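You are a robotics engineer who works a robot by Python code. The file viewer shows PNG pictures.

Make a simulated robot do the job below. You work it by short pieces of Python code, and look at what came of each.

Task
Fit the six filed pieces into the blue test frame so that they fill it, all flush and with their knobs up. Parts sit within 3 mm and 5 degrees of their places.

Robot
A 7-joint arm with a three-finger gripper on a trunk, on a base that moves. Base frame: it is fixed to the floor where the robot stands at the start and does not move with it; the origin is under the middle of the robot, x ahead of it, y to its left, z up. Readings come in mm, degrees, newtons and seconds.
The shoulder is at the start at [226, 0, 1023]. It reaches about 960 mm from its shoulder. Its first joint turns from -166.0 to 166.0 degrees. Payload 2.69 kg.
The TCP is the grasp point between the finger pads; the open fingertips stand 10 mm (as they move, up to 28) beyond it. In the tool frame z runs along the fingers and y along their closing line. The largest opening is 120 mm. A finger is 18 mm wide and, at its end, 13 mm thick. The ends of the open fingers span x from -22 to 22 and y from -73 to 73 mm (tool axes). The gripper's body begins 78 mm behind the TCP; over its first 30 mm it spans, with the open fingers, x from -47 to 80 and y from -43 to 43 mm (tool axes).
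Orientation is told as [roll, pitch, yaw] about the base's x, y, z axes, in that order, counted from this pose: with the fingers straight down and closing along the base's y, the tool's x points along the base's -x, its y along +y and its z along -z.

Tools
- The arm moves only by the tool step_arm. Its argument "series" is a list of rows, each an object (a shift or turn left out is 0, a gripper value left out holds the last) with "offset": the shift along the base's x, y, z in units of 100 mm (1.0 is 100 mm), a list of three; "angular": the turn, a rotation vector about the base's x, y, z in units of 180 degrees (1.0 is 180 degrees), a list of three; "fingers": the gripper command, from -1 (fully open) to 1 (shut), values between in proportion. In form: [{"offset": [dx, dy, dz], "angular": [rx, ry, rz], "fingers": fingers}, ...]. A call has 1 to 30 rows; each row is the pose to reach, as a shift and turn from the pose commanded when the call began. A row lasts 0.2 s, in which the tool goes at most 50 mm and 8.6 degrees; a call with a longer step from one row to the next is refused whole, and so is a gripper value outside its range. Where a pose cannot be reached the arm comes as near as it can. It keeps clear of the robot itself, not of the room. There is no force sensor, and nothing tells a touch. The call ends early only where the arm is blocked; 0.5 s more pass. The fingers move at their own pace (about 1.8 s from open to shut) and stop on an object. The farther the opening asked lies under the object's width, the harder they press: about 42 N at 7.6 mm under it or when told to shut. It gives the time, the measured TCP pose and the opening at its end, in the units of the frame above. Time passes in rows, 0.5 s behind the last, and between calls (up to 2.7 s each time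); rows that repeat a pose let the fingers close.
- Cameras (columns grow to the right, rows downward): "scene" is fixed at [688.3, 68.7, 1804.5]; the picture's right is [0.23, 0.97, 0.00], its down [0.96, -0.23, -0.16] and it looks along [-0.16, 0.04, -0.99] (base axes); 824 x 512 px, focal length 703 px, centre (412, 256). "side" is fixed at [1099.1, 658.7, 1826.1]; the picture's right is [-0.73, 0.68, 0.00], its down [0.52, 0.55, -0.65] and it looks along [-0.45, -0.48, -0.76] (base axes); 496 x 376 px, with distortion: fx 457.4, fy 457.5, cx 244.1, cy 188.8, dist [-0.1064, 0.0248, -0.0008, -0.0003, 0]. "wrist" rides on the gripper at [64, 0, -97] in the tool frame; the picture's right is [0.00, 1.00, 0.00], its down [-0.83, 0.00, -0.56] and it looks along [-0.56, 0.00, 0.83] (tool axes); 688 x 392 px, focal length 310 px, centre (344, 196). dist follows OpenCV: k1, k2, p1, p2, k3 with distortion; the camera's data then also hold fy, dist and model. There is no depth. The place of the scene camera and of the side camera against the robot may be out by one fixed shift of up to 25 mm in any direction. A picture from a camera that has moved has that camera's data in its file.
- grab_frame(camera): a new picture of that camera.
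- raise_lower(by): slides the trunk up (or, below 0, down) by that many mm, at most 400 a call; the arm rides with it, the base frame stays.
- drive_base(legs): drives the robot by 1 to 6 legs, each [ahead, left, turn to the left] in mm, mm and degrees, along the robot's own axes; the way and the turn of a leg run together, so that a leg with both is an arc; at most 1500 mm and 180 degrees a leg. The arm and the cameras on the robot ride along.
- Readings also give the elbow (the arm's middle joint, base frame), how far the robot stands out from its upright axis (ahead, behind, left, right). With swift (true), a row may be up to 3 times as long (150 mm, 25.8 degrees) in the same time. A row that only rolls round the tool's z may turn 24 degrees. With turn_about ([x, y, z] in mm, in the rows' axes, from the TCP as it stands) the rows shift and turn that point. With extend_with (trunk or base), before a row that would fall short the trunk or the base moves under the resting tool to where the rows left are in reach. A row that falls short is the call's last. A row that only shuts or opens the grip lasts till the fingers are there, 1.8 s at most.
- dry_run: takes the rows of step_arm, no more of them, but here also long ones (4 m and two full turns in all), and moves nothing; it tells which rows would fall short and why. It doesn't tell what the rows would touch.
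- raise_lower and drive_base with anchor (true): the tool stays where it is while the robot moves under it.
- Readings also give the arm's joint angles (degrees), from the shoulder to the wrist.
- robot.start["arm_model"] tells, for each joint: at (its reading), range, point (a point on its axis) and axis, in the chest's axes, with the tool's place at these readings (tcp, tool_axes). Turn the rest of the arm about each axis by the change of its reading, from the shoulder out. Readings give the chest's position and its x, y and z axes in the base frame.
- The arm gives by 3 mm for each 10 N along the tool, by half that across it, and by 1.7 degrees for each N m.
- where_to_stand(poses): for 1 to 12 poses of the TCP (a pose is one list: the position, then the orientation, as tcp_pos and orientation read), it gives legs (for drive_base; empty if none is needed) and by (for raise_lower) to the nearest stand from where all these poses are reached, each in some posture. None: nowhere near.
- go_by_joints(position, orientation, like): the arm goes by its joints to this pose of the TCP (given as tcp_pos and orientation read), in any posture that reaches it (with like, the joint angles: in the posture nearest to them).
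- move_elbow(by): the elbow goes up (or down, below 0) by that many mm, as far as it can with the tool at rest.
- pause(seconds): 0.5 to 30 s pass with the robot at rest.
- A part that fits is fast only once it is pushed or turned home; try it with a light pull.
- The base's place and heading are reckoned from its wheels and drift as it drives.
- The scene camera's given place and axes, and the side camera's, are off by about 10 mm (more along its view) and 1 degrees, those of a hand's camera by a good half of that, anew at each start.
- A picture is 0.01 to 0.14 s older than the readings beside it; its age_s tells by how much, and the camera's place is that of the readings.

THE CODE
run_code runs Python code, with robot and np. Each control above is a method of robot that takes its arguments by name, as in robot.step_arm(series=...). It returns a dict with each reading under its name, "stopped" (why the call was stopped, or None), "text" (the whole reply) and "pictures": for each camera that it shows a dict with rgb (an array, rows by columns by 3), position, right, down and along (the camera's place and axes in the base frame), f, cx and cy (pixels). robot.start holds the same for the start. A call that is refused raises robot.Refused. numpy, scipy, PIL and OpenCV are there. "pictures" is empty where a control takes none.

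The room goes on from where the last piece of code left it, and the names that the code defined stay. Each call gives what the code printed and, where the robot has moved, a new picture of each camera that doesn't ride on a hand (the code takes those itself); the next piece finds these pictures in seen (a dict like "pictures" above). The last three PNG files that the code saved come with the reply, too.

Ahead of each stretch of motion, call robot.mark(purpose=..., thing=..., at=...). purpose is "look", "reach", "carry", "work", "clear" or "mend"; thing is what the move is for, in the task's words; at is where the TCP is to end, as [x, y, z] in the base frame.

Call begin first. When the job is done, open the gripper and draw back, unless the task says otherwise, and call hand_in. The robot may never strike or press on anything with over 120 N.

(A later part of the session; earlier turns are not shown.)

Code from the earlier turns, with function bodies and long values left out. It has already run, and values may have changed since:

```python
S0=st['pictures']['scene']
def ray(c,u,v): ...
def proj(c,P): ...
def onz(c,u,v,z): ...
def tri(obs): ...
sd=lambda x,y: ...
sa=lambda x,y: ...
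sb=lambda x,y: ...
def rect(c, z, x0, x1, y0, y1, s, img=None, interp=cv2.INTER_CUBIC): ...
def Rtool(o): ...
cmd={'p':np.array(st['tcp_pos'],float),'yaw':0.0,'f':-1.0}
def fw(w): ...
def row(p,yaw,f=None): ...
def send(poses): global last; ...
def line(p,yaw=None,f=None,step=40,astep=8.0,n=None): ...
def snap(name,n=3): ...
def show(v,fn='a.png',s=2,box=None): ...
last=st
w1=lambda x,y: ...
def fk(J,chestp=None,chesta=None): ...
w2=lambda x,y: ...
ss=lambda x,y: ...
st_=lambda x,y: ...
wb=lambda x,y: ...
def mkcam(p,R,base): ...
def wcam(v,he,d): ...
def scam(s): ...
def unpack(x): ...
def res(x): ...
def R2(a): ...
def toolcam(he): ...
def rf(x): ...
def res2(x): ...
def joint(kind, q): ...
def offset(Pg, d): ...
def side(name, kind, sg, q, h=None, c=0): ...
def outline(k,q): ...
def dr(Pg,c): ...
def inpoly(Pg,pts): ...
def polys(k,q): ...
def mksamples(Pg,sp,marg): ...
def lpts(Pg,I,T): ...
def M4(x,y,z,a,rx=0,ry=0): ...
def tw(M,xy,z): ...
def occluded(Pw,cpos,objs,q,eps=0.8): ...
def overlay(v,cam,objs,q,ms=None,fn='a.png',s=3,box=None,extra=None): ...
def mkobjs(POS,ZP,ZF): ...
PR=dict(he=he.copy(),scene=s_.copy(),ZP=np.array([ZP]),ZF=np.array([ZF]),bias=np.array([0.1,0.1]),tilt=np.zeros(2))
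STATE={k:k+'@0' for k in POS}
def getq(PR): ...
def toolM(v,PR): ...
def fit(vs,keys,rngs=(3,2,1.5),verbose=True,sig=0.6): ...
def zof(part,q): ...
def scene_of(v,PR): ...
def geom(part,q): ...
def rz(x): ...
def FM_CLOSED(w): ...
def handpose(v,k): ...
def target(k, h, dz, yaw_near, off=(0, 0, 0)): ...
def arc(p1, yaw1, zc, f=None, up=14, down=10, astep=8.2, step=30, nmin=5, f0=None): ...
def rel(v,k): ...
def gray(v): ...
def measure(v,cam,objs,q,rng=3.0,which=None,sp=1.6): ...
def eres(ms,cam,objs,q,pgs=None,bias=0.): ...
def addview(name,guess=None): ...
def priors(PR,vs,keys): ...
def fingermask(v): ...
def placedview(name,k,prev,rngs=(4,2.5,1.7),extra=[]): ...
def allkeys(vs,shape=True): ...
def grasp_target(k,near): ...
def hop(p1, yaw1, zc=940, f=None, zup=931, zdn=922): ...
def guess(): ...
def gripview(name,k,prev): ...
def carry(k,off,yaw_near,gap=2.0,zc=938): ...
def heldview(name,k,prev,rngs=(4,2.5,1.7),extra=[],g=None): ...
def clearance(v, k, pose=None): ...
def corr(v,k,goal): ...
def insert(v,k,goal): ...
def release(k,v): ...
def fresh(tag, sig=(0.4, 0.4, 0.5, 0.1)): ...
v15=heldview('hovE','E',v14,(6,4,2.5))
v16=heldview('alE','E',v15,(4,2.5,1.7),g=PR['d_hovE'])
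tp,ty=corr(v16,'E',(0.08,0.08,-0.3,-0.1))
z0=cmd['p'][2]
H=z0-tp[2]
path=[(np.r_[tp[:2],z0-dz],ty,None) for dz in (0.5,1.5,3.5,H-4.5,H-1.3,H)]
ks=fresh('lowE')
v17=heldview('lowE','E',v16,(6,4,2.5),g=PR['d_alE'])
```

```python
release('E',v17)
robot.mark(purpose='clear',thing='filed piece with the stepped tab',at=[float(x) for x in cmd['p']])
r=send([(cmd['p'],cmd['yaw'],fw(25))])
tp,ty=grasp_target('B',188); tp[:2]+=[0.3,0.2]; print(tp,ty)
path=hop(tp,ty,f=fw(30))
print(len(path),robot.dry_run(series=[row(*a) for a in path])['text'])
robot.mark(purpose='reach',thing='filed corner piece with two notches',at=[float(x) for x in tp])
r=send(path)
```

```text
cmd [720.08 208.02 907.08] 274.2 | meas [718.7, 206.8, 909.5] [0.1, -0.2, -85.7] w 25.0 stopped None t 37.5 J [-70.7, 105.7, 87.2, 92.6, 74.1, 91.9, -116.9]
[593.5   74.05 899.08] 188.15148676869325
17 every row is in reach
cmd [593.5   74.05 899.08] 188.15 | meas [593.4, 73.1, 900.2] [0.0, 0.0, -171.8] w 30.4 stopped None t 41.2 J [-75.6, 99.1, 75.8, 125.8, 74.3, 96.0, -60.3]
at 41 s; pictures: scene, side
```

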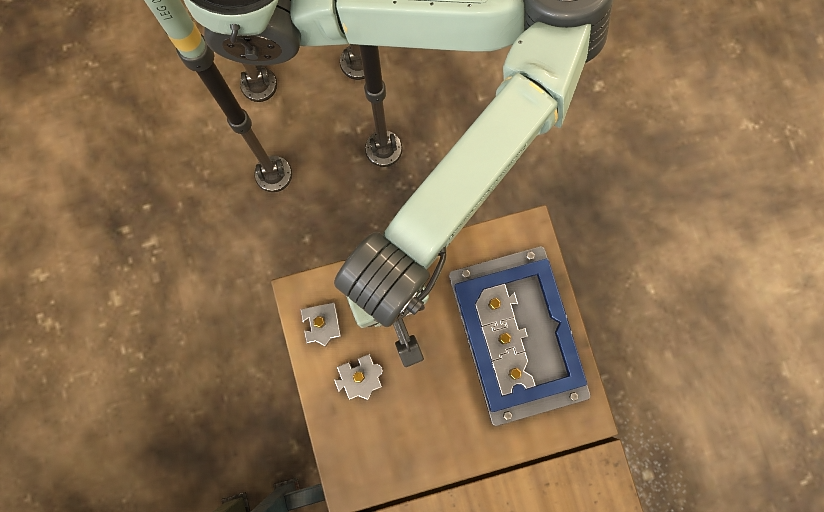

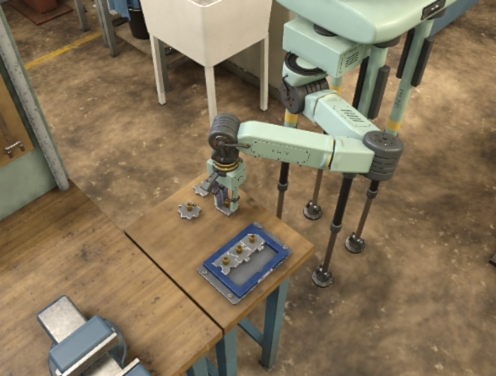

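```python
v18=addview('atB',guess()); fit([v18],['d_atB'],(6,4,2.5,1.7)); print(handpose(v18,'B'), PR['d_atB']-guess())
overlay(v18,*scene_of(v18,PR),getq(PR),v18['ms'],s=2)
```

```text
atB D.t:28/0.10 B.t:37/0.15 B.k:18/0.11 C.t:44/0.32 C.b:1/0.87 A.t:91/0.15 A.k:18/0.09 A.b:6/0.12
d_atB [ 1.18 -0.57  0.91  0.15  0.04  0.03] +- [0.06 0.08 0.06 0.05 0.08 0.03]
[  0.17  -0.01 -32.51  89.97   0.     0.  ] [-0.03 -0.86  0.91  0.15  0.04  0.03]
at 41 s; pictures: a.png
```

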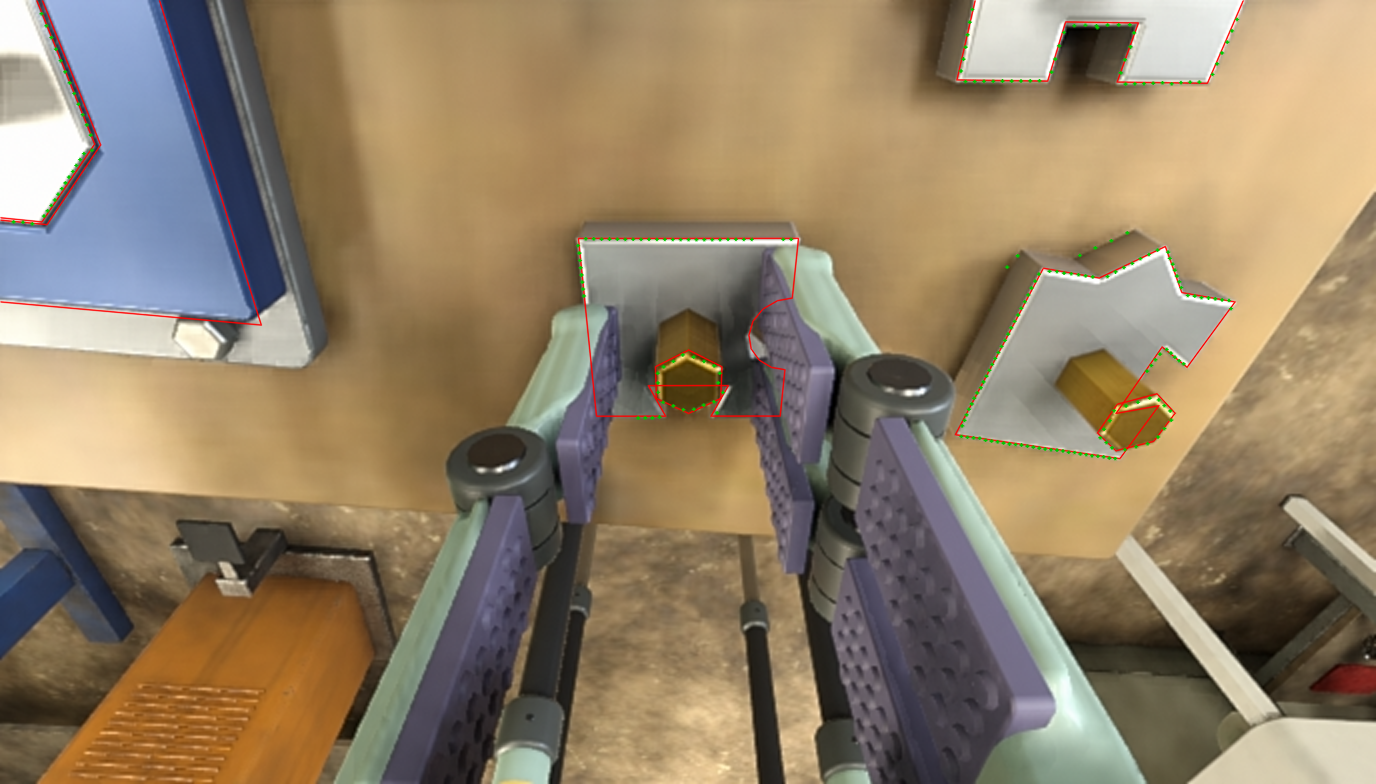

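```python
r=send([(cmd['p'],cmd['yaw'],1.0)])
```

```text
cmd [593.5   74.05 899.08] 188.15 | meas [592.6, 74.5, 899.2] [0.0, 0.0, -171.8] w 13.2 stopped None t 42.6 J [-75.7, 99.0, 75.9, 125.8, 74.4, 95.9, -60.1]
at 43 s; pictures: scene, side
```

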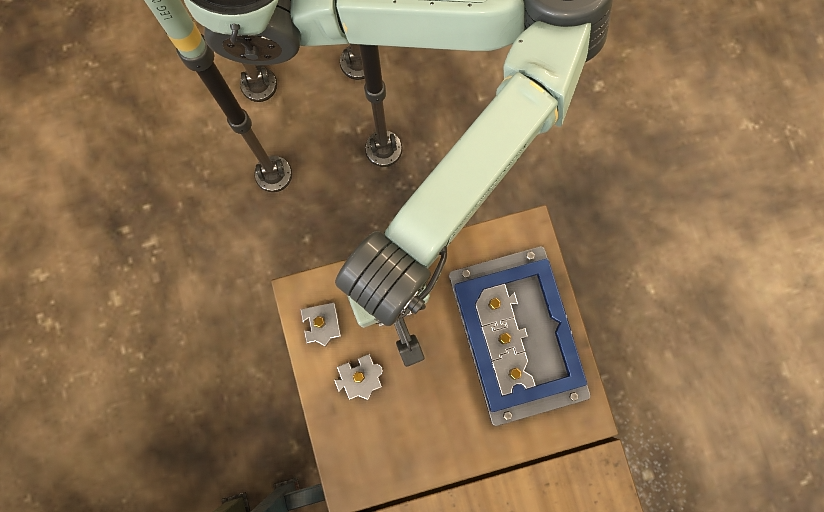

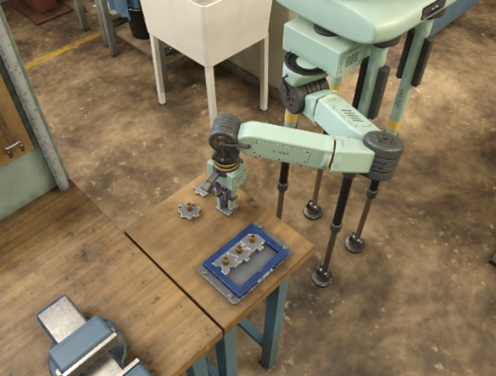

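```python
v19=gripview('gripB','B',v18)
h=PR[STATE['B']]; print('width',last['width'])
assert 11.5<last['width']<14.5 and abs(h[0])<2 and abs(h[3]-90)<3
tp,ty,path=carry('B',(0.35,0.15,0.3),272,zc=953)
for a in path: print(a)
print(robot.dry_run(series=[row(*a) for a in path])['text'])
robot.mark(purpose='carry',thing='filed corner piece with two notches',at=[float(tp[0]),float(tp[1]),float(tp[2]-13)])
r=send(path)
```

```text
gripB D.t:28/0.11 B.t:41/0.10 B.k:10/0.08 C.t:45/0.26 C.b:1/1.09 A.t:92/0.13 A.k:18/0.03 A.b:5/0.09
B@h_gripB [  0.21   0.99 -31.64  89.69  -0.     0.02] +- [0.08 0.1  0.14 0.29 0.2  0.2 ]
d-guess [-0.04  0.12  0.07  0.12  0.02  0.06]
width 13.2
(array([593.5 ,  74.05, 913.08]), np.float64(188.15148676869325), None)
(array([594.88,  81.57, 941.03]), np.float64(191.7445536519201), None)
(array([597.48,  95.76, 953.  ]), np.float64(198.53145776468193), None)
(array([600.54, 112.46, 953.  ]), np.float64(206.5160508385194), None)
(array([603.6 , 129.17, 953.  ]), np.float64(214.50064391235685), None)
(array([606.66, 145.87, 953.  ]), np.float64(222.48523698619428), None)
(array([609.71, 162.57, 953.  ]), np.float64(230.46983006003174), None)
(array([612.77, 179.27, 953.  ]), np.float64(238.4544231338692), None)
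(array([615.83, 195.97, 953.  ]), np.float64(246.43901620770663), None)
(array([618.89, 212.68, 953.  ]), np.float64(254.4236092815441), None)
(array([621.95, 229.38, 953.  ]), np.float64(262.40820235538155), None)
(array([624.55, 243.57, 947.22]), np.float64(269.19510646814336), None)
(array([625.93, 251.09, 931.87]), np.float64(272.78817335137023), None)
(array([625.93, 251.09, 925.87]), np.float64(272.78817335137023), None)
(array([625.93, 251.09, 922.67]), np.float64(272.78817335137023), None)
(array([625.93, 251.09, 921.37]), np.float64(272.78817335137023), None)
(array([625.93, 251.09, 920.87]), np.float64(272.78817335137023), None)
every row is in reach
cmd [625.93 251.09 920.87] 272.79 | meas [623.7, 252.7, 920.3] [-0.1, 0.1, -87.3] w 12.9 stopped None t 46.3 J [-87.5, 106.1, 82.0, 106.0, 72.5, 93.1, -112.8]
at 46 s; pictures: scene, side
```

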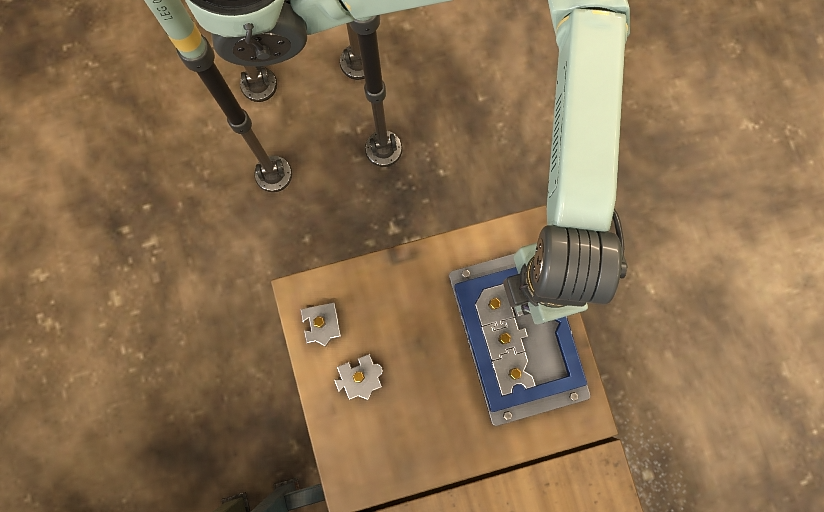

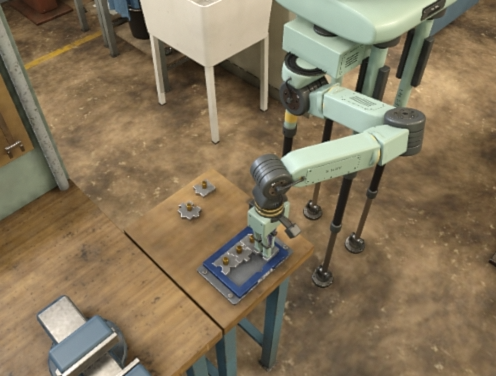

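```python
ks=fresh('hovB',(0.2,0.2,0.3,0.1))
v20=heldview('hovB','B',v19,(6,4,2.5)); fit([v20],ks+['d_hovB',STATE['B']],(2,1.7)); print(rel(v20,'B'),clearance(v20,'B'))
overlay(v20,*scene_of(v20,PR),getq(PR),v20['ms'],s=3,box=(150,0,688,330))
```

```text
hovB D.t:1/0.21 D.k:18/0.09 F.t:24/0.43 E.t:68/0.15 E.k:18/0.15 B.t:41/0.13 B.k:9/0.18 C.t:35/0.19 C.b:10/0.08 A.t:2/0.05 A.b:17/0.11 fr.i:68/0.18 fr.f:26/0.07
d_hovB [-0.72  2.26  0.03  0.32  0.06 -0.12] +- [0.15 0.09 0.24 0.05 0.08 0.05]
B@h_hovB [  0.47   0.75 -31.66  91.1   -0.03  -0.04] +- [0.09 0.1  0.14 0.26 0.29 0.29]
rel [-0.41  1.11 13.51  1.59  0.28  0.06] d-guess [-0.54  1.03  0.03  0.32  0.06 -0.12]
hovB D.t:1/0.27 D.k:18/0.08 F.t:23/0.36 E.t:68/0.13 E.k:18/0.11 B.t:41/0.13 B.k:9/0.18 C.t:35/0.15 C.b:10/0.06 A.t:1/0.14 A.b:17/0.10 fr.i:68/0.14 fr.f:25/0.05
D@f_hovB [-0.05 -0.04 -0.23  0.03] +- [0.16 0.18 0.3  0.1 ]
F@f_hovB [ 0.05 -0.43  0.59  0.02] +- [0.14 0.14 0.27 0.1 ]
E@f_hovB [ 0.34 -0.27  0.09  0.01] +- [0.11 0.11 0.2  0.09]
d_hovB [-0.66  2.28 -0.03  0.32  0.06 -0.12] +- [0.18 0.09 0.26 0.06 0.09 0.05]
B@h_hovB [  0.46   0.75 -31.66  91.09  -0.03  -0.04] +- [0.09 0.1  0.14 0.27 0.29 0.29]
[-0.37  1.14 13.45  1.58  0.28  0.07] {'frame': -1.06, 'D': 0.17}
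at 46 s; pictures: a.png
```

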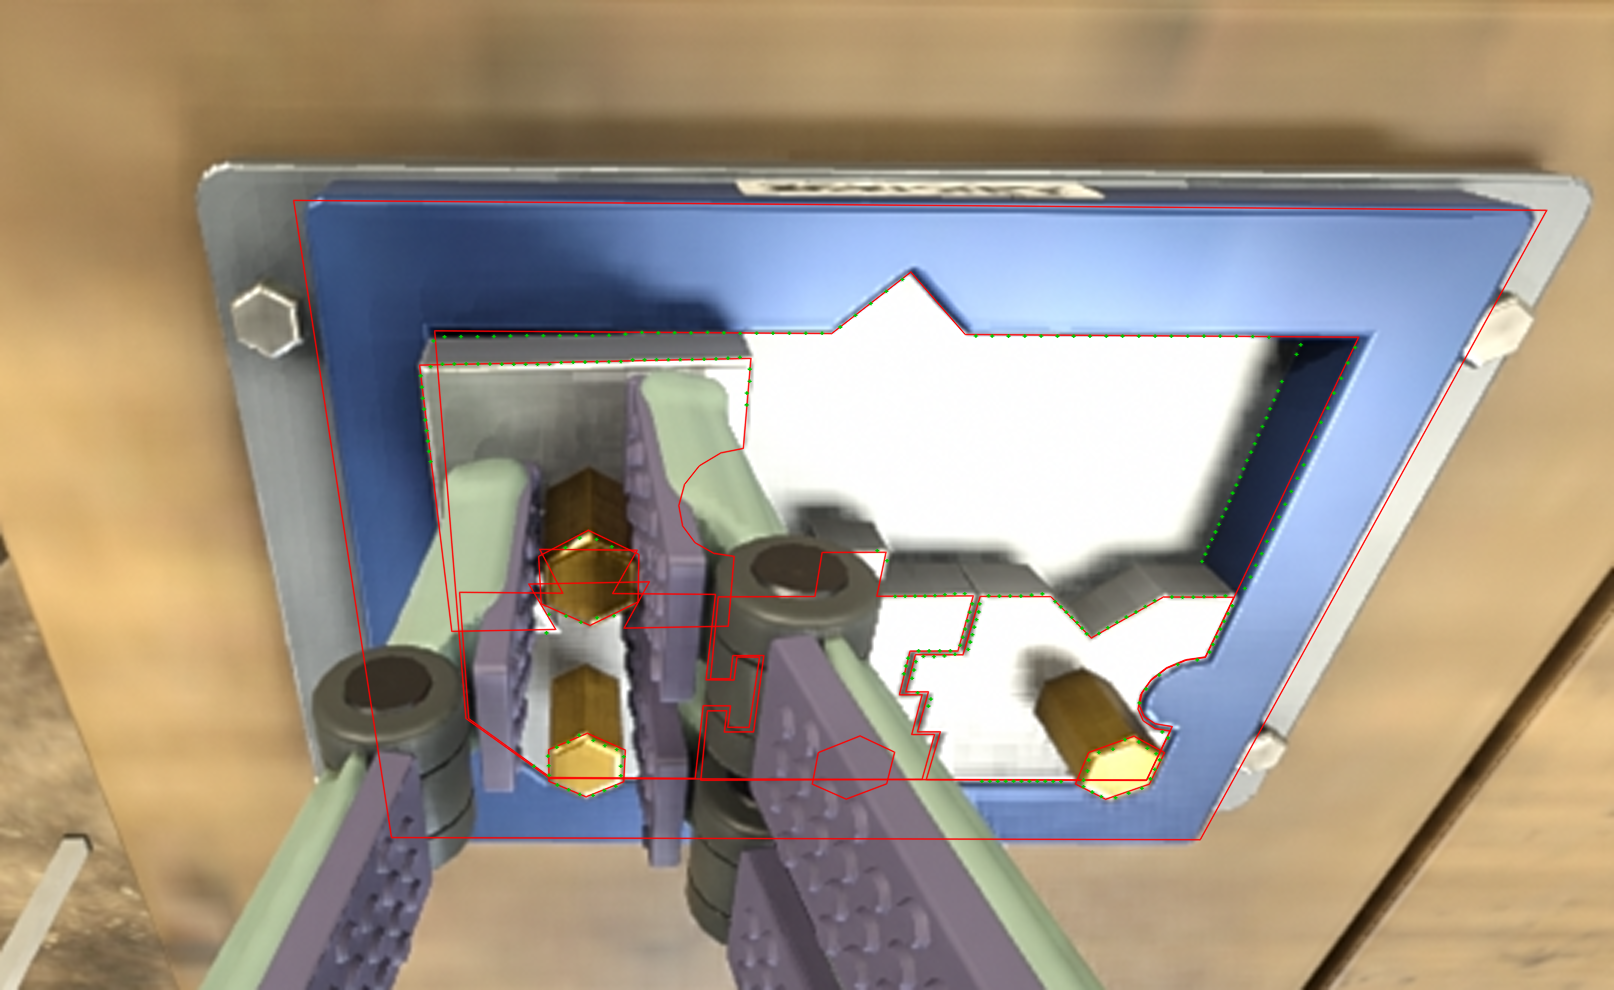

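```python
tp,ty=corr(v20,'B',(-0.05,0.45,12.2,0.0)); print(tp-cmd['p'],ty-cmd['yaw'])
robot.mark(purpose='carry',thing='filed corner piece with two notches',at=[float(tp[0]),float(tp[1]),float(tp[2]-12.3)])
r=send([(tp+[0,0,0.6],ty,None),(tp+[0,0,0.15],ty,None),(tp,ty,None)])
```

```text
[ 0.32 -0.66 -1.25] -1.5781475032707704
cmd [626.25 250.43 919.62] 271.21 | meas [626.1, 250.3, 919.3] [-0.1, 0.2, -88.8] w 12.9 stopped None t 47.2 J [-87.3, 105.9, 82.1, 106.1, 72.7, 93.1, -111.5]
at 47 s; pictures: scene, side
```

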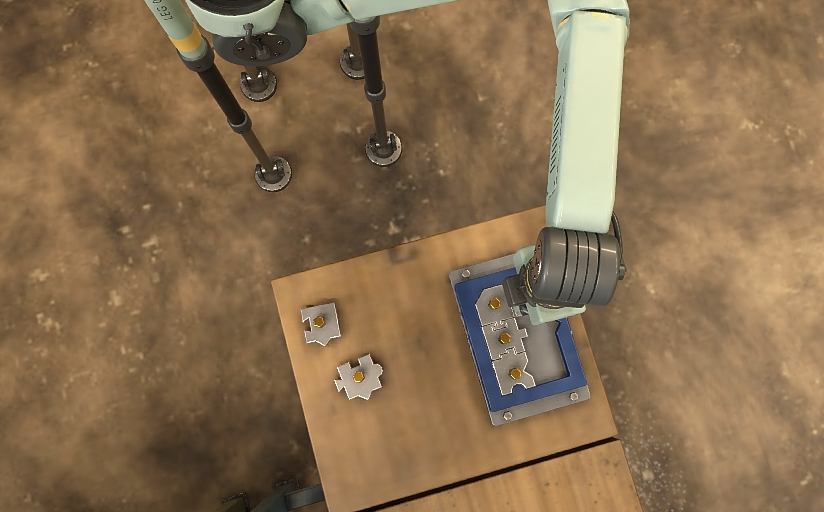

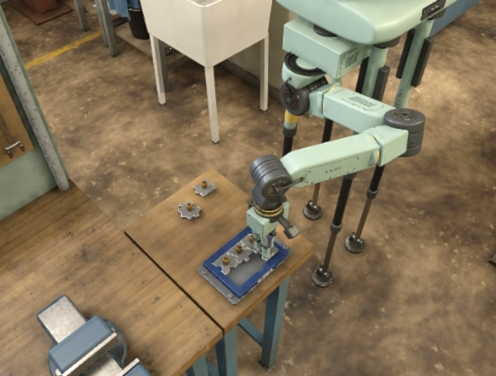

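```python
v21=heldview('alB','B',v20,(4,2.5,1.7),g=PR['d_hovB']); print(clearance(v21,'B'))
overlay(v21,*scene_of(v21,PR),getq(PR),v21['ms'],s=7,box=(260,85,480,275))
```

```text
alB D.t:2/0.10 D.k:15/0.03 F.t:30/0.47 E.t:77/0.19 E.k:18/0.11 B.t:40/0.12 B.k:9/0.18 C.t:31/0.16 C.b:9/0.12 A.b:16/0.09 fr.i:57/0.11 fr.f:25/0.08
d_alB [-0.18  1.48 -0.35  0.32  0.1  -0.07] +- [0.15 0.09 0.22 0.05 0.08 0.05]
B@h_alB [  0.49   0.72 -31.67  91.18  -0.04  -0.1 ] +- [0.09 0.1  0.14 0.27 0.29 0.29]
rel [ 0.32 -0.4  11.86  0.14  0.23  0.13] d-guess [-0.03  0.25 -0.35  0.32  0.1  -0.07]
{'frame': 0.96, 'D': 0.27, 'F': 1.12}
at 47 s; pictures: a.png
```

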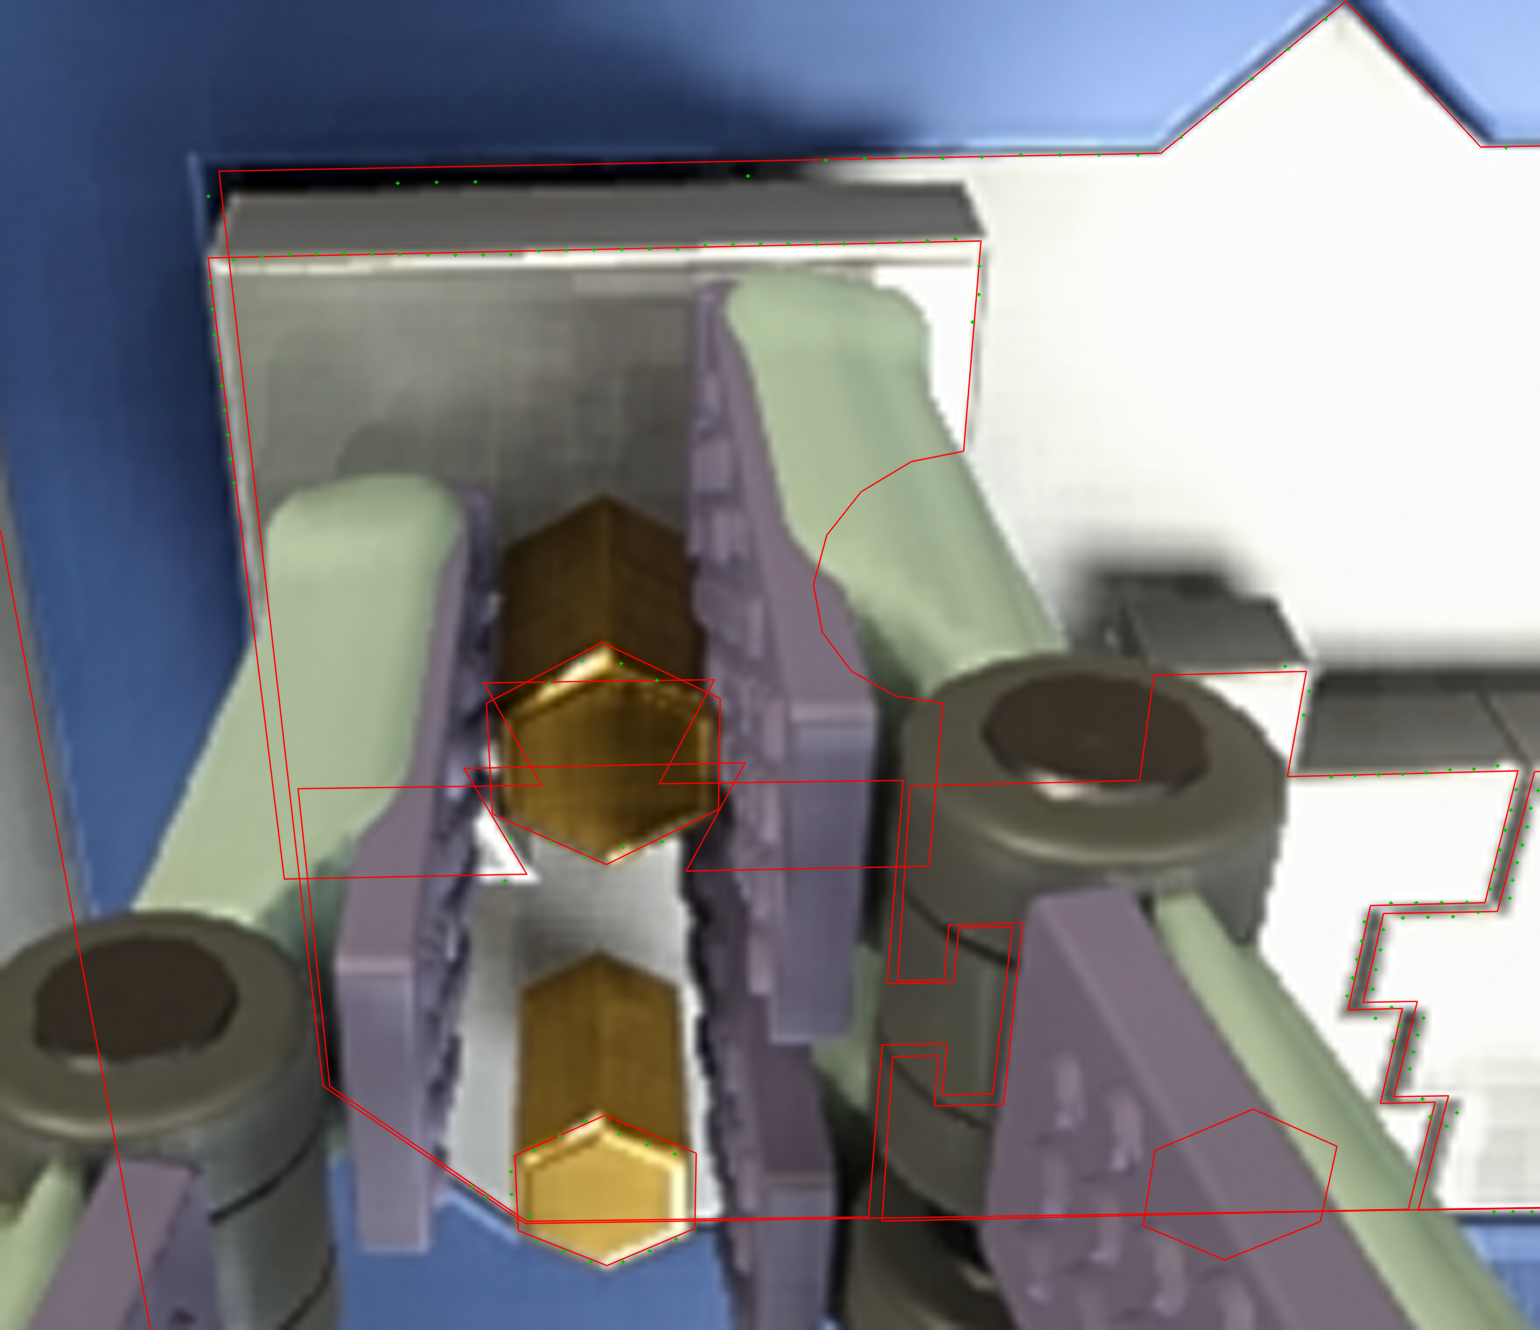

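```python
tp,ty=corr(v21,'B',(0.2,-0.18,-0.4,0.14)); z0=cmd['p'][2]; H=z0-tp[2]; print(tp-cmd['p'],ty-cmd['yaw'])
path=[(np.r_[tp[:2],z0-dz],ty,None) for dz in (0.5,1.5,3.5,H-4.5,H-1.3,H)]
robot.mark(purpose='carry',thing='filed corner piece with two notches',at=[float(x) for x in tp])
r=send(path)
```

```text
[ -0.13   0.21 -12.26] -0.002460178200010432
cmd [626.12 250.64 907.36] 271.21 | meas [624.0, 250.6, 908.0] [0.0, 0.3, -88.8] w 12.9 stopped None t 48.5 J [-87.5, 105.2, 83.1, 106.9, 73.7, 92.1, -111.8]
at 49 s; pictures: scene, side
```

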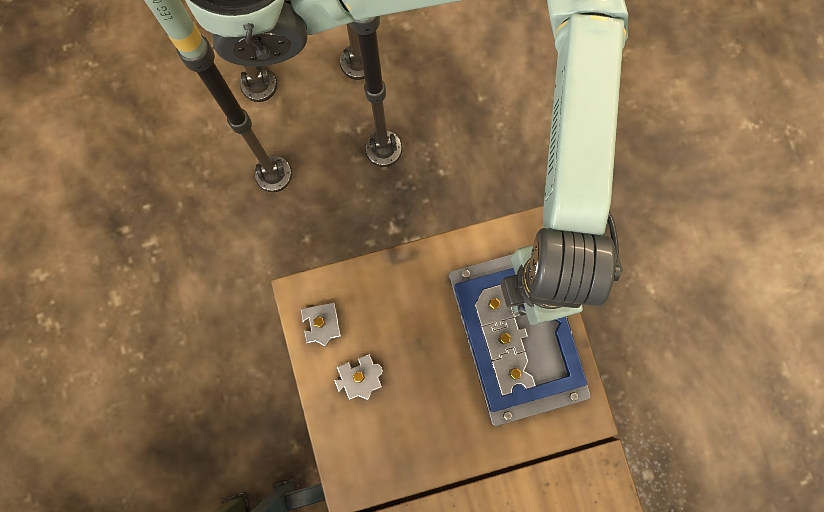

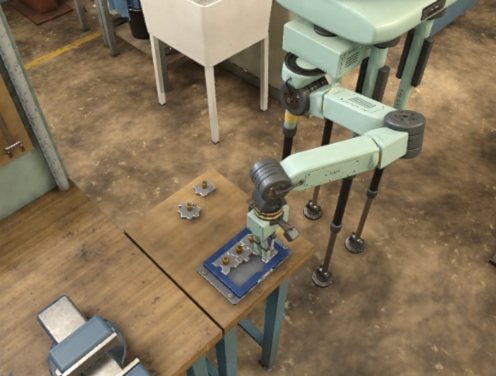

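```python
ks=fresh('lowB',(0.3,0.3,0.3,0.1))
v22=heldview('lowB','B',v21,(6,4,2.5),g=PR['d_alB']); fit([v22],ks+['d_lowB',STATE['B']],(2,1.7)); print(rel(v22,'B'),clearance(v22,'B'))
overlay(v22,*scene_of(v22,PR),getq(PR),v22['ms'],s=3,box=(150,0,688,330))
show(v22,'b.png',6,(250,80,480,290))
```

```text
lowB D.t:5/0.27 D.k:15/0.15 F.t:33/0.48 E.t:74/0.19 E.k:18/0.20 B.t:41/0.09 B.k:10/0.15 C.t:13/0.08 C.b:8/0.09 fr.i:61/0.21 fr.f:24/0.04
d_lowB [-1.07  1.11  0.51  0.34 -0.05 -0.1 ] +- [0.14 0.13 0.22 0.05 0.09 0.08]
B@h_lowB [  0.57   0.89 -31.69  91.46  -0.05  -0.16] +- [0.09 0.11 0.14 0.27 0.29 0.29]
rel [-0.45 -0.6   0.44  0.39  0.18 -0.02] d-guess [-0.92 -0.12  0.51  0.34 -0.05 -0.1 ]
lowB D.t:5/0.26 D.k:14/0.15 F.t:33/0.35 E.t:74/0.19 E.k:17/0.06 B.t:41/0.09 B.k:10/0.14 C.t:13/0.07 C.b:8/0.09 fr.i:65/0.14 fr.f:24/0.04
D@f_lowB [-0.    0.06 -0.22  0.04] +- [0.23 0.23 0.3  0.1 ]
F@f_lowB [-0.02 -0.27  0.52  0.03] +- [0.15 0.16 0.27 0.1 ]
E@f_lowB [ 0.37 -0.19  0.15  0.02] +- [0.13 0.14 0.2  0.09]
d_lowB [-1.02  1.15  0.45  0.32 -0.06 -0.1 ] +- [0.18 0.13 0.27 0.06 0.1  0.08]
B@h_lowB [  0.56   0.88 -31.69  91.42  -0.05  -0.16] +- [0.09 0.11 0.14 0.27 0.29 0.29]
[-0.41 -0.56  0.38  0.34  0.16 -0.02] {'frame': 0.16, 'D': -0.06, 'F': 1.17}
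at 49 s; pictures: a.png, b.png
```

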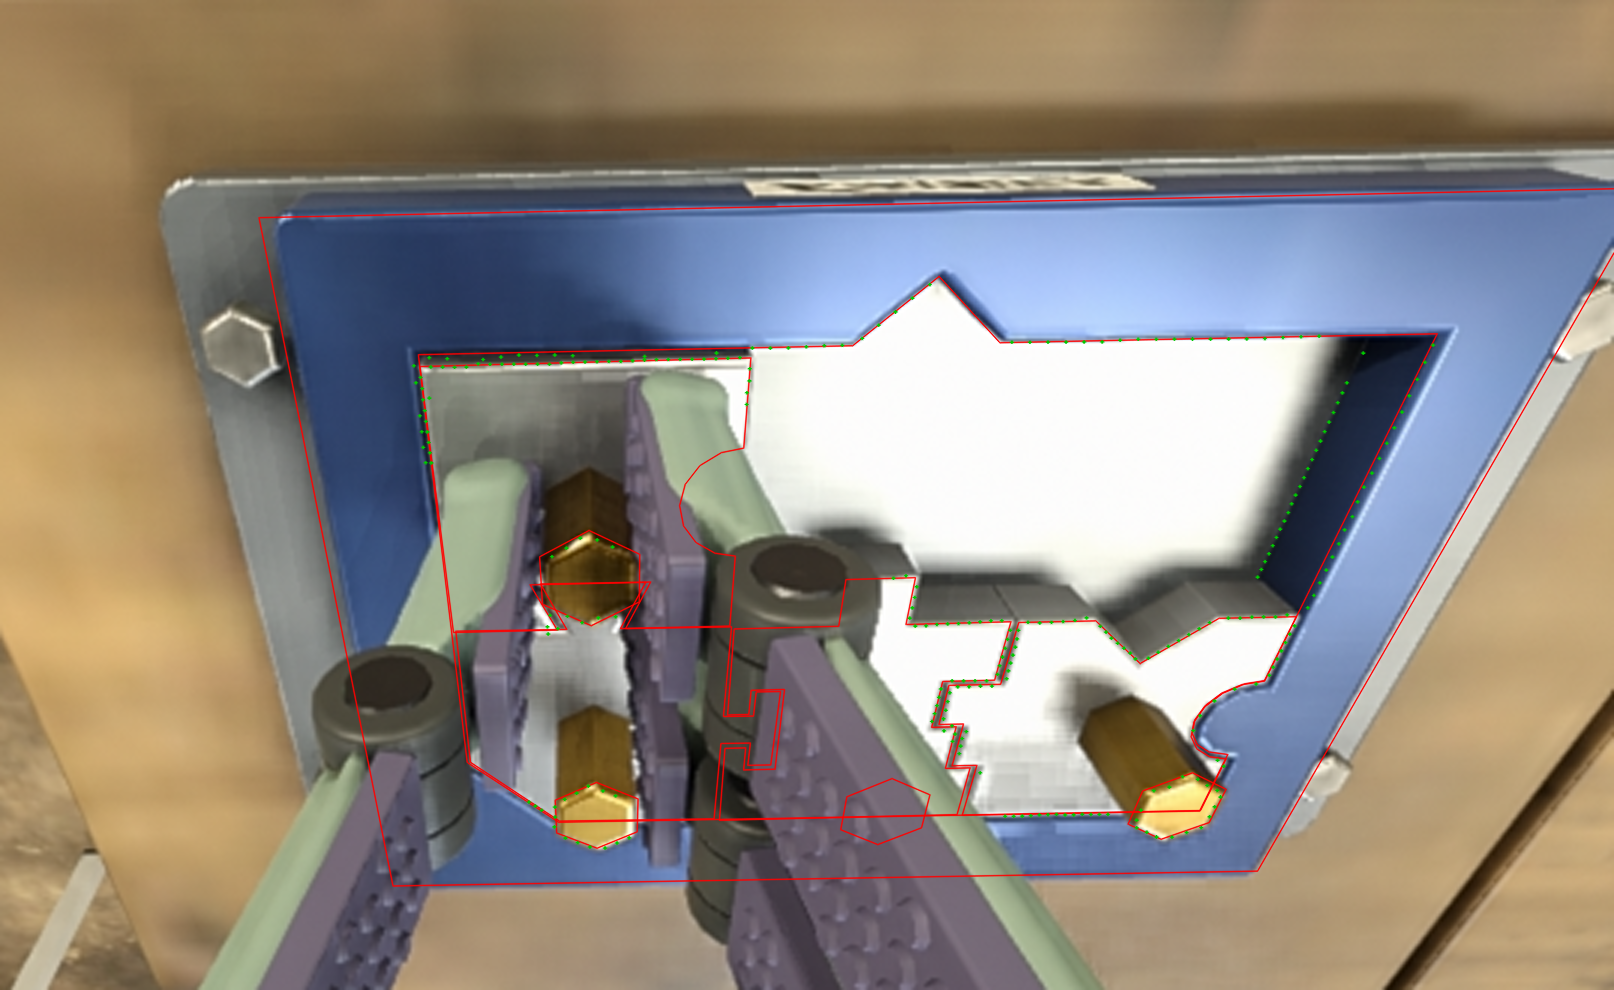

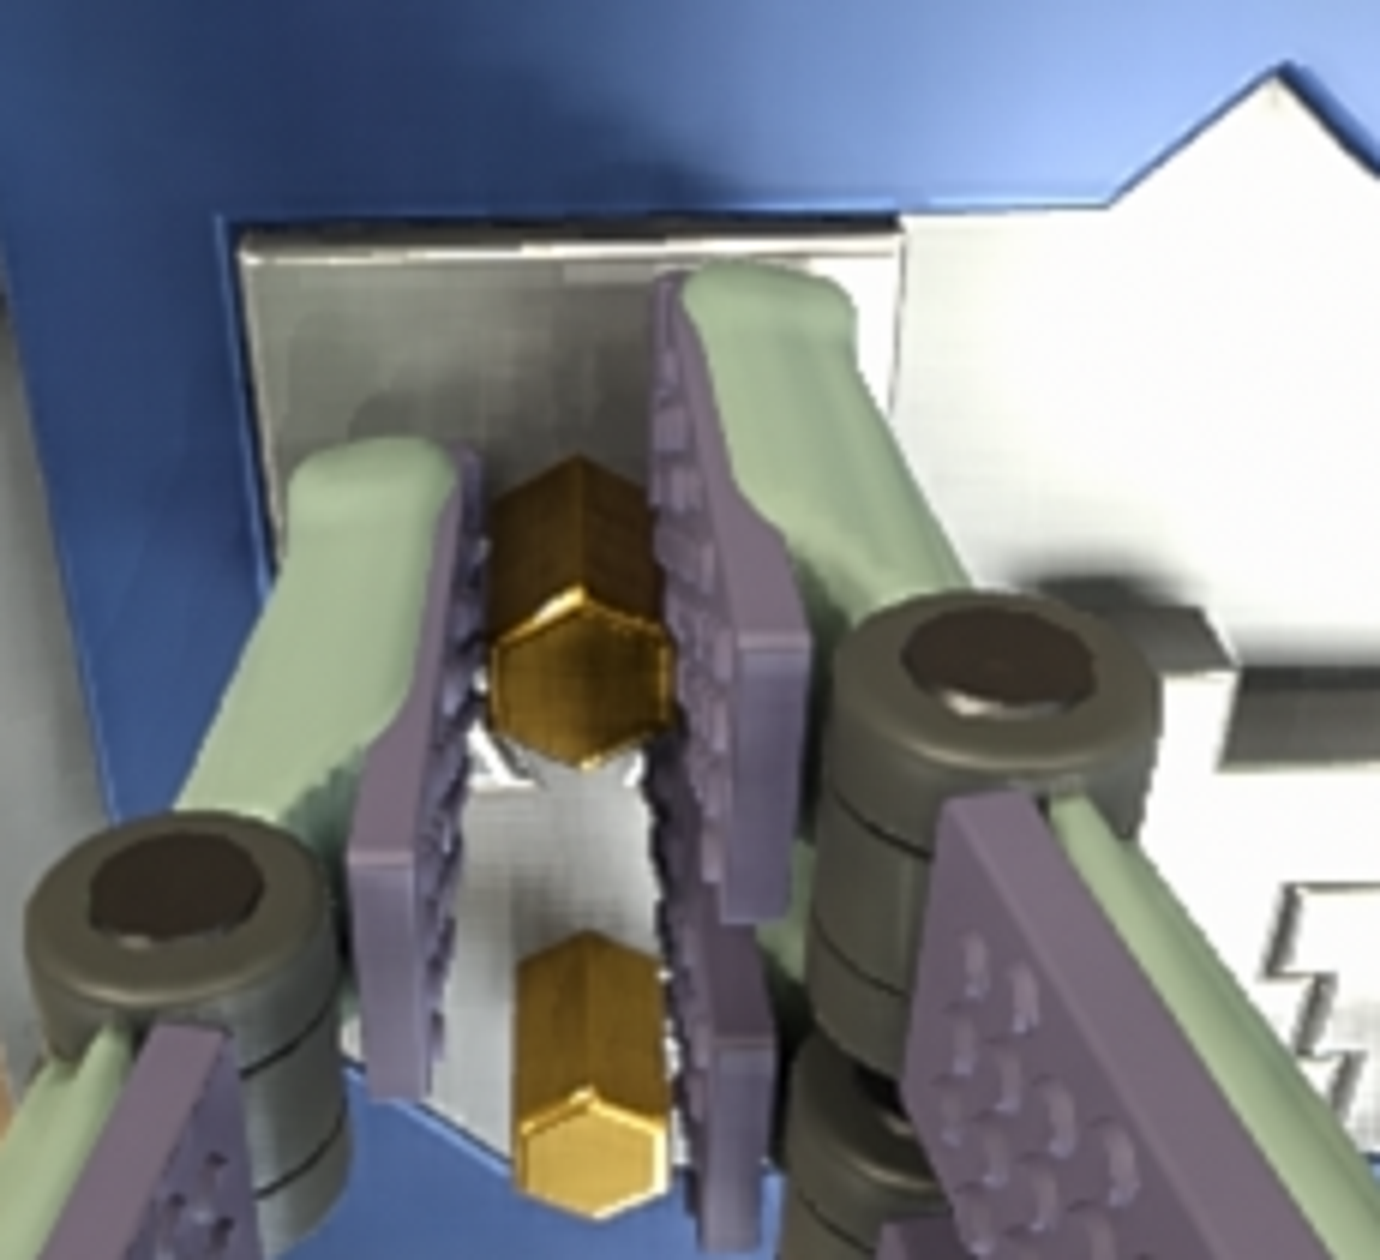

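```python
release('B',v22)
robot.mark(purpose='clear',thing='filed corner piece with two notches',at=[float(x) for x in cmd['p']])
r=send([(cmd['p'],cmd['yaw'],fw(25))])
tp,ty=grasp_target('C',187); tp[:2]+=[0.3,0.2]; print(tp,ty)
path=hop(tp,ty,f=fw(30))
print(len(path),robot.dry_run(series=[row(*a) for a in path])['text'])
robot.mark(purpose='reach',thing='filed piece with three tabs',at=[float(x) for x in tp])
r=send(path)
```

```text
cmd [626.12 250.64 907.36] 271.21 | meas [624.0, 250.4, 908.5] [0.0, 0.1, -88.9] w 24.8 stopped None t 49.3 J [-87.5, 105.1, 83.0, 106.9, 73.6, 92.1, -111.7]
[677.09  14.33 899.08] 187.46471531144437
17 every row is in reach
cmd [677.09  14.33 899.08] 187.46 | meas [674.1, 14.9, 900.6] [-0.1, 0.2, -172.4] w 29.9 stopped None t 53.0 J [-59.2, 101.7, 80.6, 111.7, 75.8, 94.3, -61.7]
at 53 s; pictures: scene, side
```

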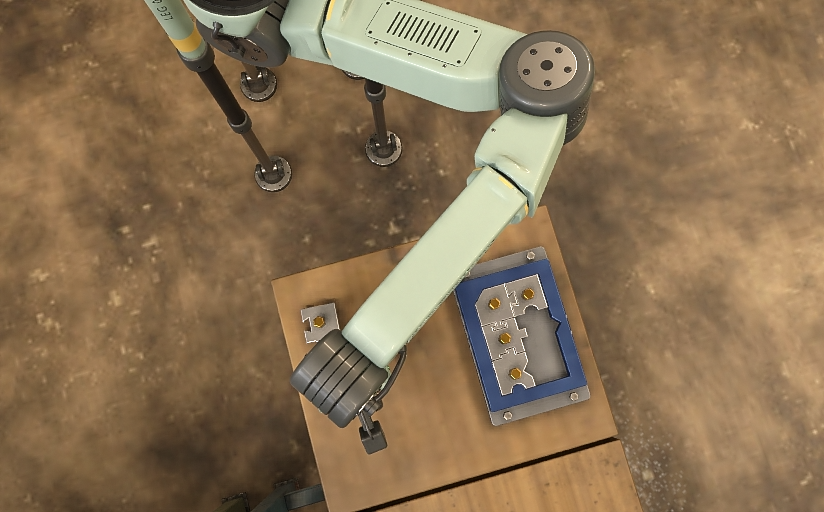

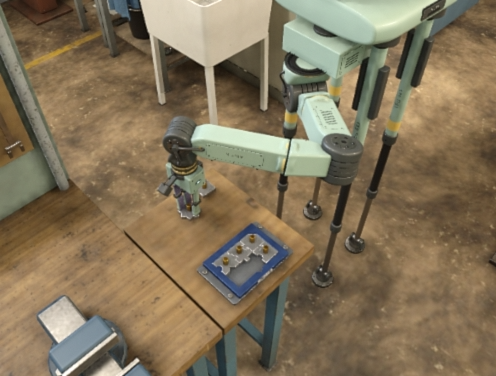

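```python
v23=addview('atC',guess()); fit([v23],['d_atC'],(6,4,2.5,1.7)); print(handpose(v23,'C'), PR['d_atC']-guess())
overlay(v23,*scene_of(v23,PR),getq(PR),v23['ms'],s=2)
def sceneview():
    v=dict(S0); v['rgb']=np.mean([robot.grab_frame(camera='scene')['pictures']['scene']['rgb'].astype(float) for i in range(4)],0); v['name']='scene'; v['state']=dict(STATE); v['skip']=[('frame','outer')]; return v
sv=sceneview(); show(sv,'b.png',6,(440,235,605,435))
```

```text
atC C.t:41/0.13 C.k:16/0.11 A.t:37/0.14 A.k:17/0.10 A.b:1/0.07
d_atC [-0.78  0.35  0.9   0.13 -0.2   0.2 ] +- [0.1  0.1  0.25 0.13 0.12 0.06]
[ -1.51   1.16 -32.51  89.8    0.     0.  ] [-1.99  0.08  0.9   0.13 -0.2   0.2 ]
at 53 s; pictures: a.png, b.png
```

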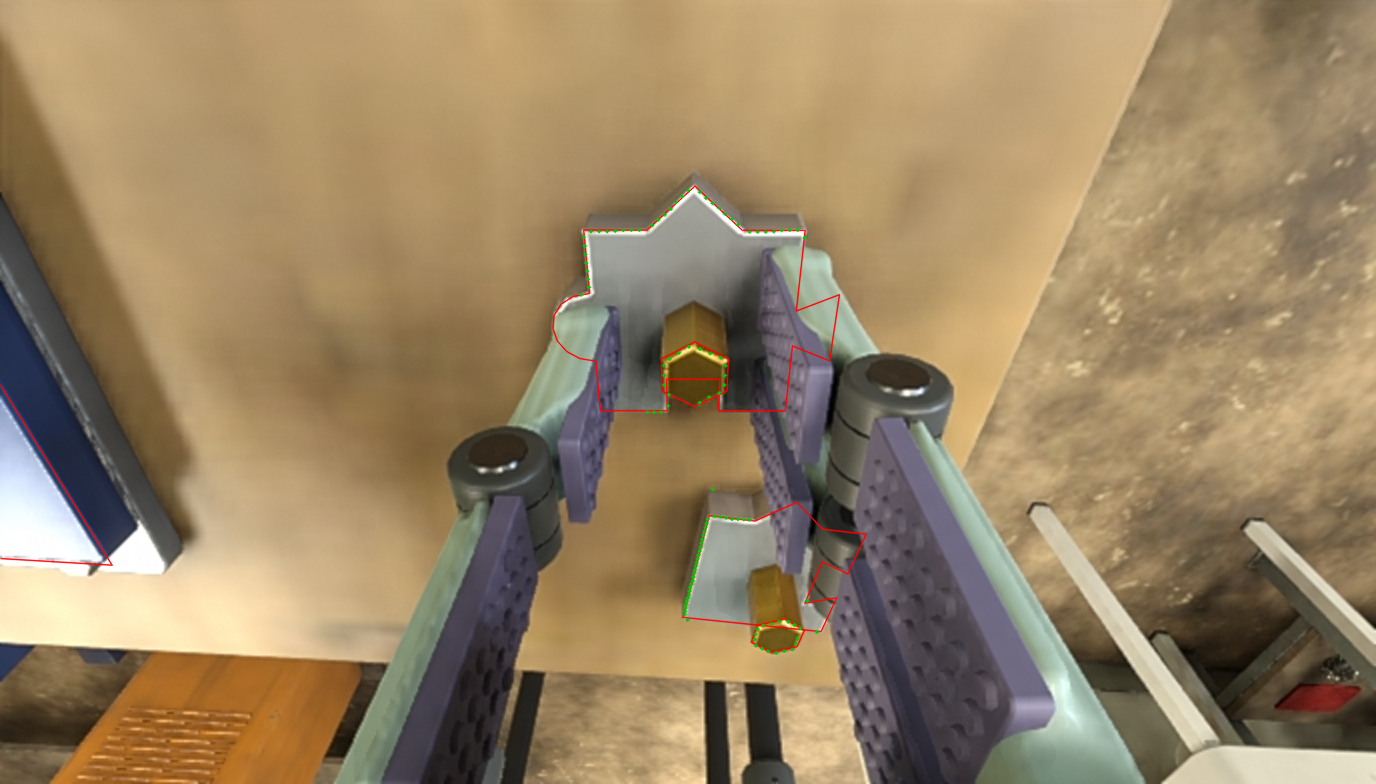

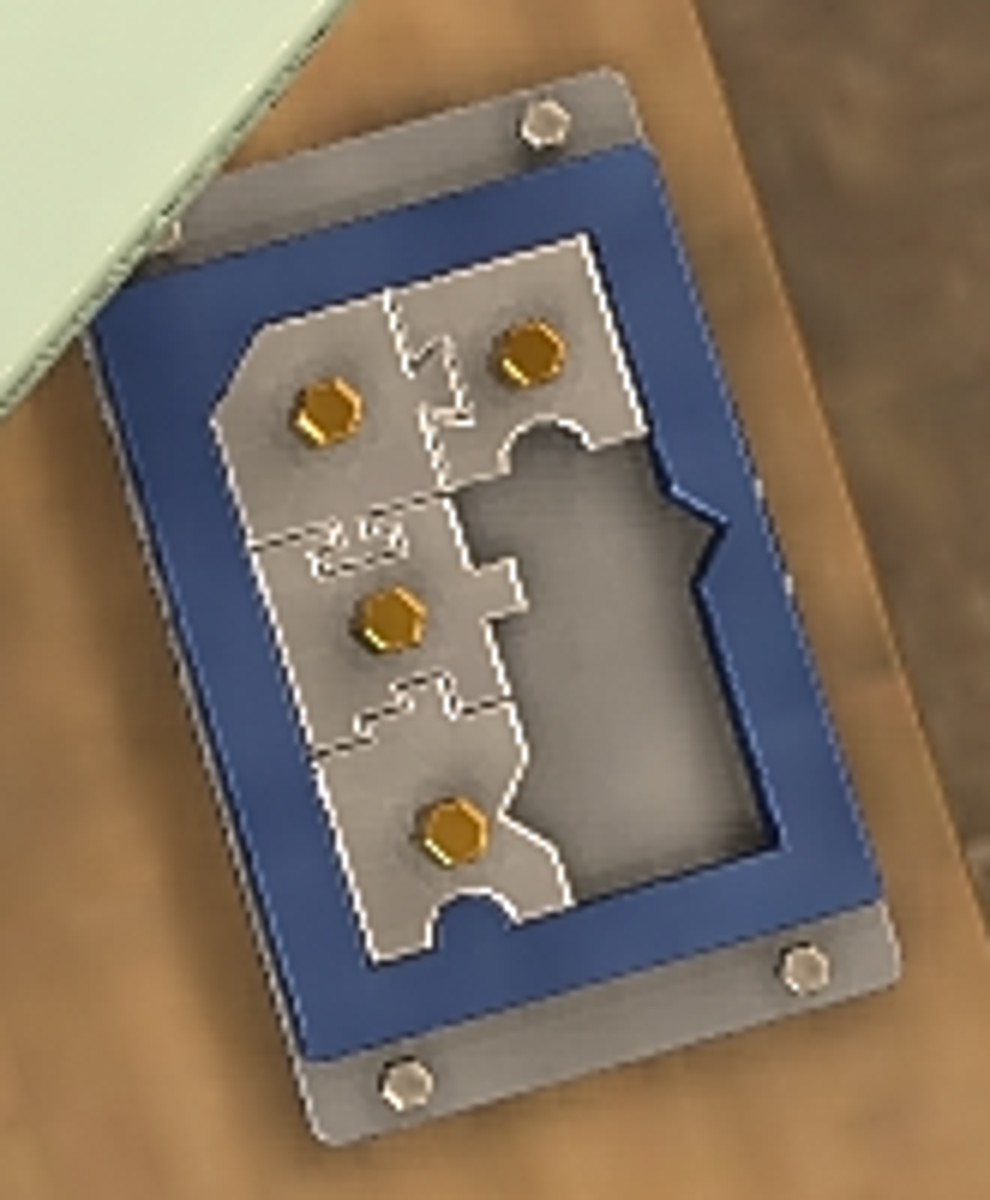

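```python
tp=cmd['p']+np.r_[R2(cmd['yaw'])@[-1.1,0.1],0]
robot.mark(purpose='reach',thing='filed piece with three tabs',at=[float(x) for x in tp])
r=send([(tp,cmd['yaw'],fw(25)),(tp,cmd['yaw'],1.0)])
```

```text
cmd [678.19  14.38 899.08] 187.46 | meas [676.0, 14.5, 898.7] [-0.1, 0.2, -172.3] w 13.3 stopped None t 54.1 J [-59.0, 101.7, 80.7, 111.4, 75.9, 94.2, -61.6]
at 54 s; pictures: scene, side
```

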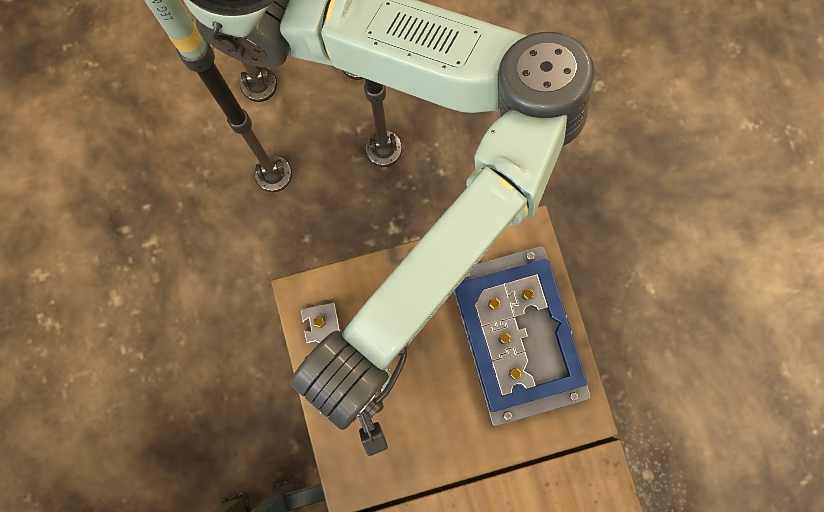

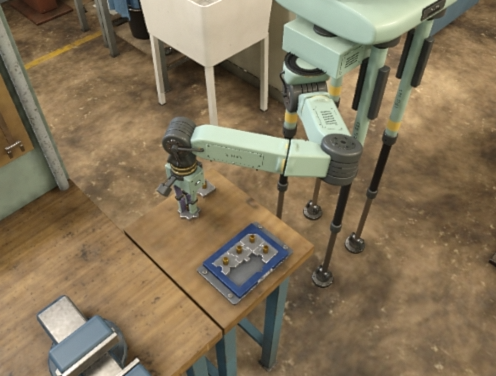

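```python
v24=gripview('gripC','C',v23)
h=PR[STATE['C']]; print('width',last['width'])
ks=fresh('sc4',(0.4,0.4,0.5,0.05)); sv['state']={k:STATE[k] for k in ('frame','D','F','E','B')}
fit([sv],ks,(1.5,1.2))
overlay(v24,*scene_of(v24,PR),getq(PR),v24['ms'],s=7,box=(255,70,435,220))
```

```text
gripC C.t:56/0.15 C.k:8/0.14 A.t:29/0.09 A.k:10/0.09 A.b:1/0.13
C@h_gripC [ -0.25   0.87 -31.79  88.45   0.03  -0.  ] +- [0.08 0.08 0.13 0.2  0.19 0.2 ]
d-guess [-0.87 -0.36  0.25  0.12 -0.16  0.25]
width 13.3
scene fr.i:39/0.02 D.t:125/0.20 D.k:17/0.10 F.t:126/0.19 F.k:18/0.07 E.t:104/0.11 E.k:18/0.07 B.t:113/0.11 B.k:16/0.35
D@f_sc4 [-0.19 -0.24 -0.21  0.05] +- [0.13 0.12 0.33 0.05]
F@f_sc4 [ 0.21 -0.22  0.55  0.05] +- [0.15 0.11 0.3  0.05]
E@f_sc4 [ 0.54 -0.22  0.2   0.05] +- [0.14 0.11 0.28 0.05]
B@f_sc4 [-0.39 -0.66  0.31  0.05] +- [0.12 0.14 0.31 0.05]
at 54 s; pictures: a.png
```

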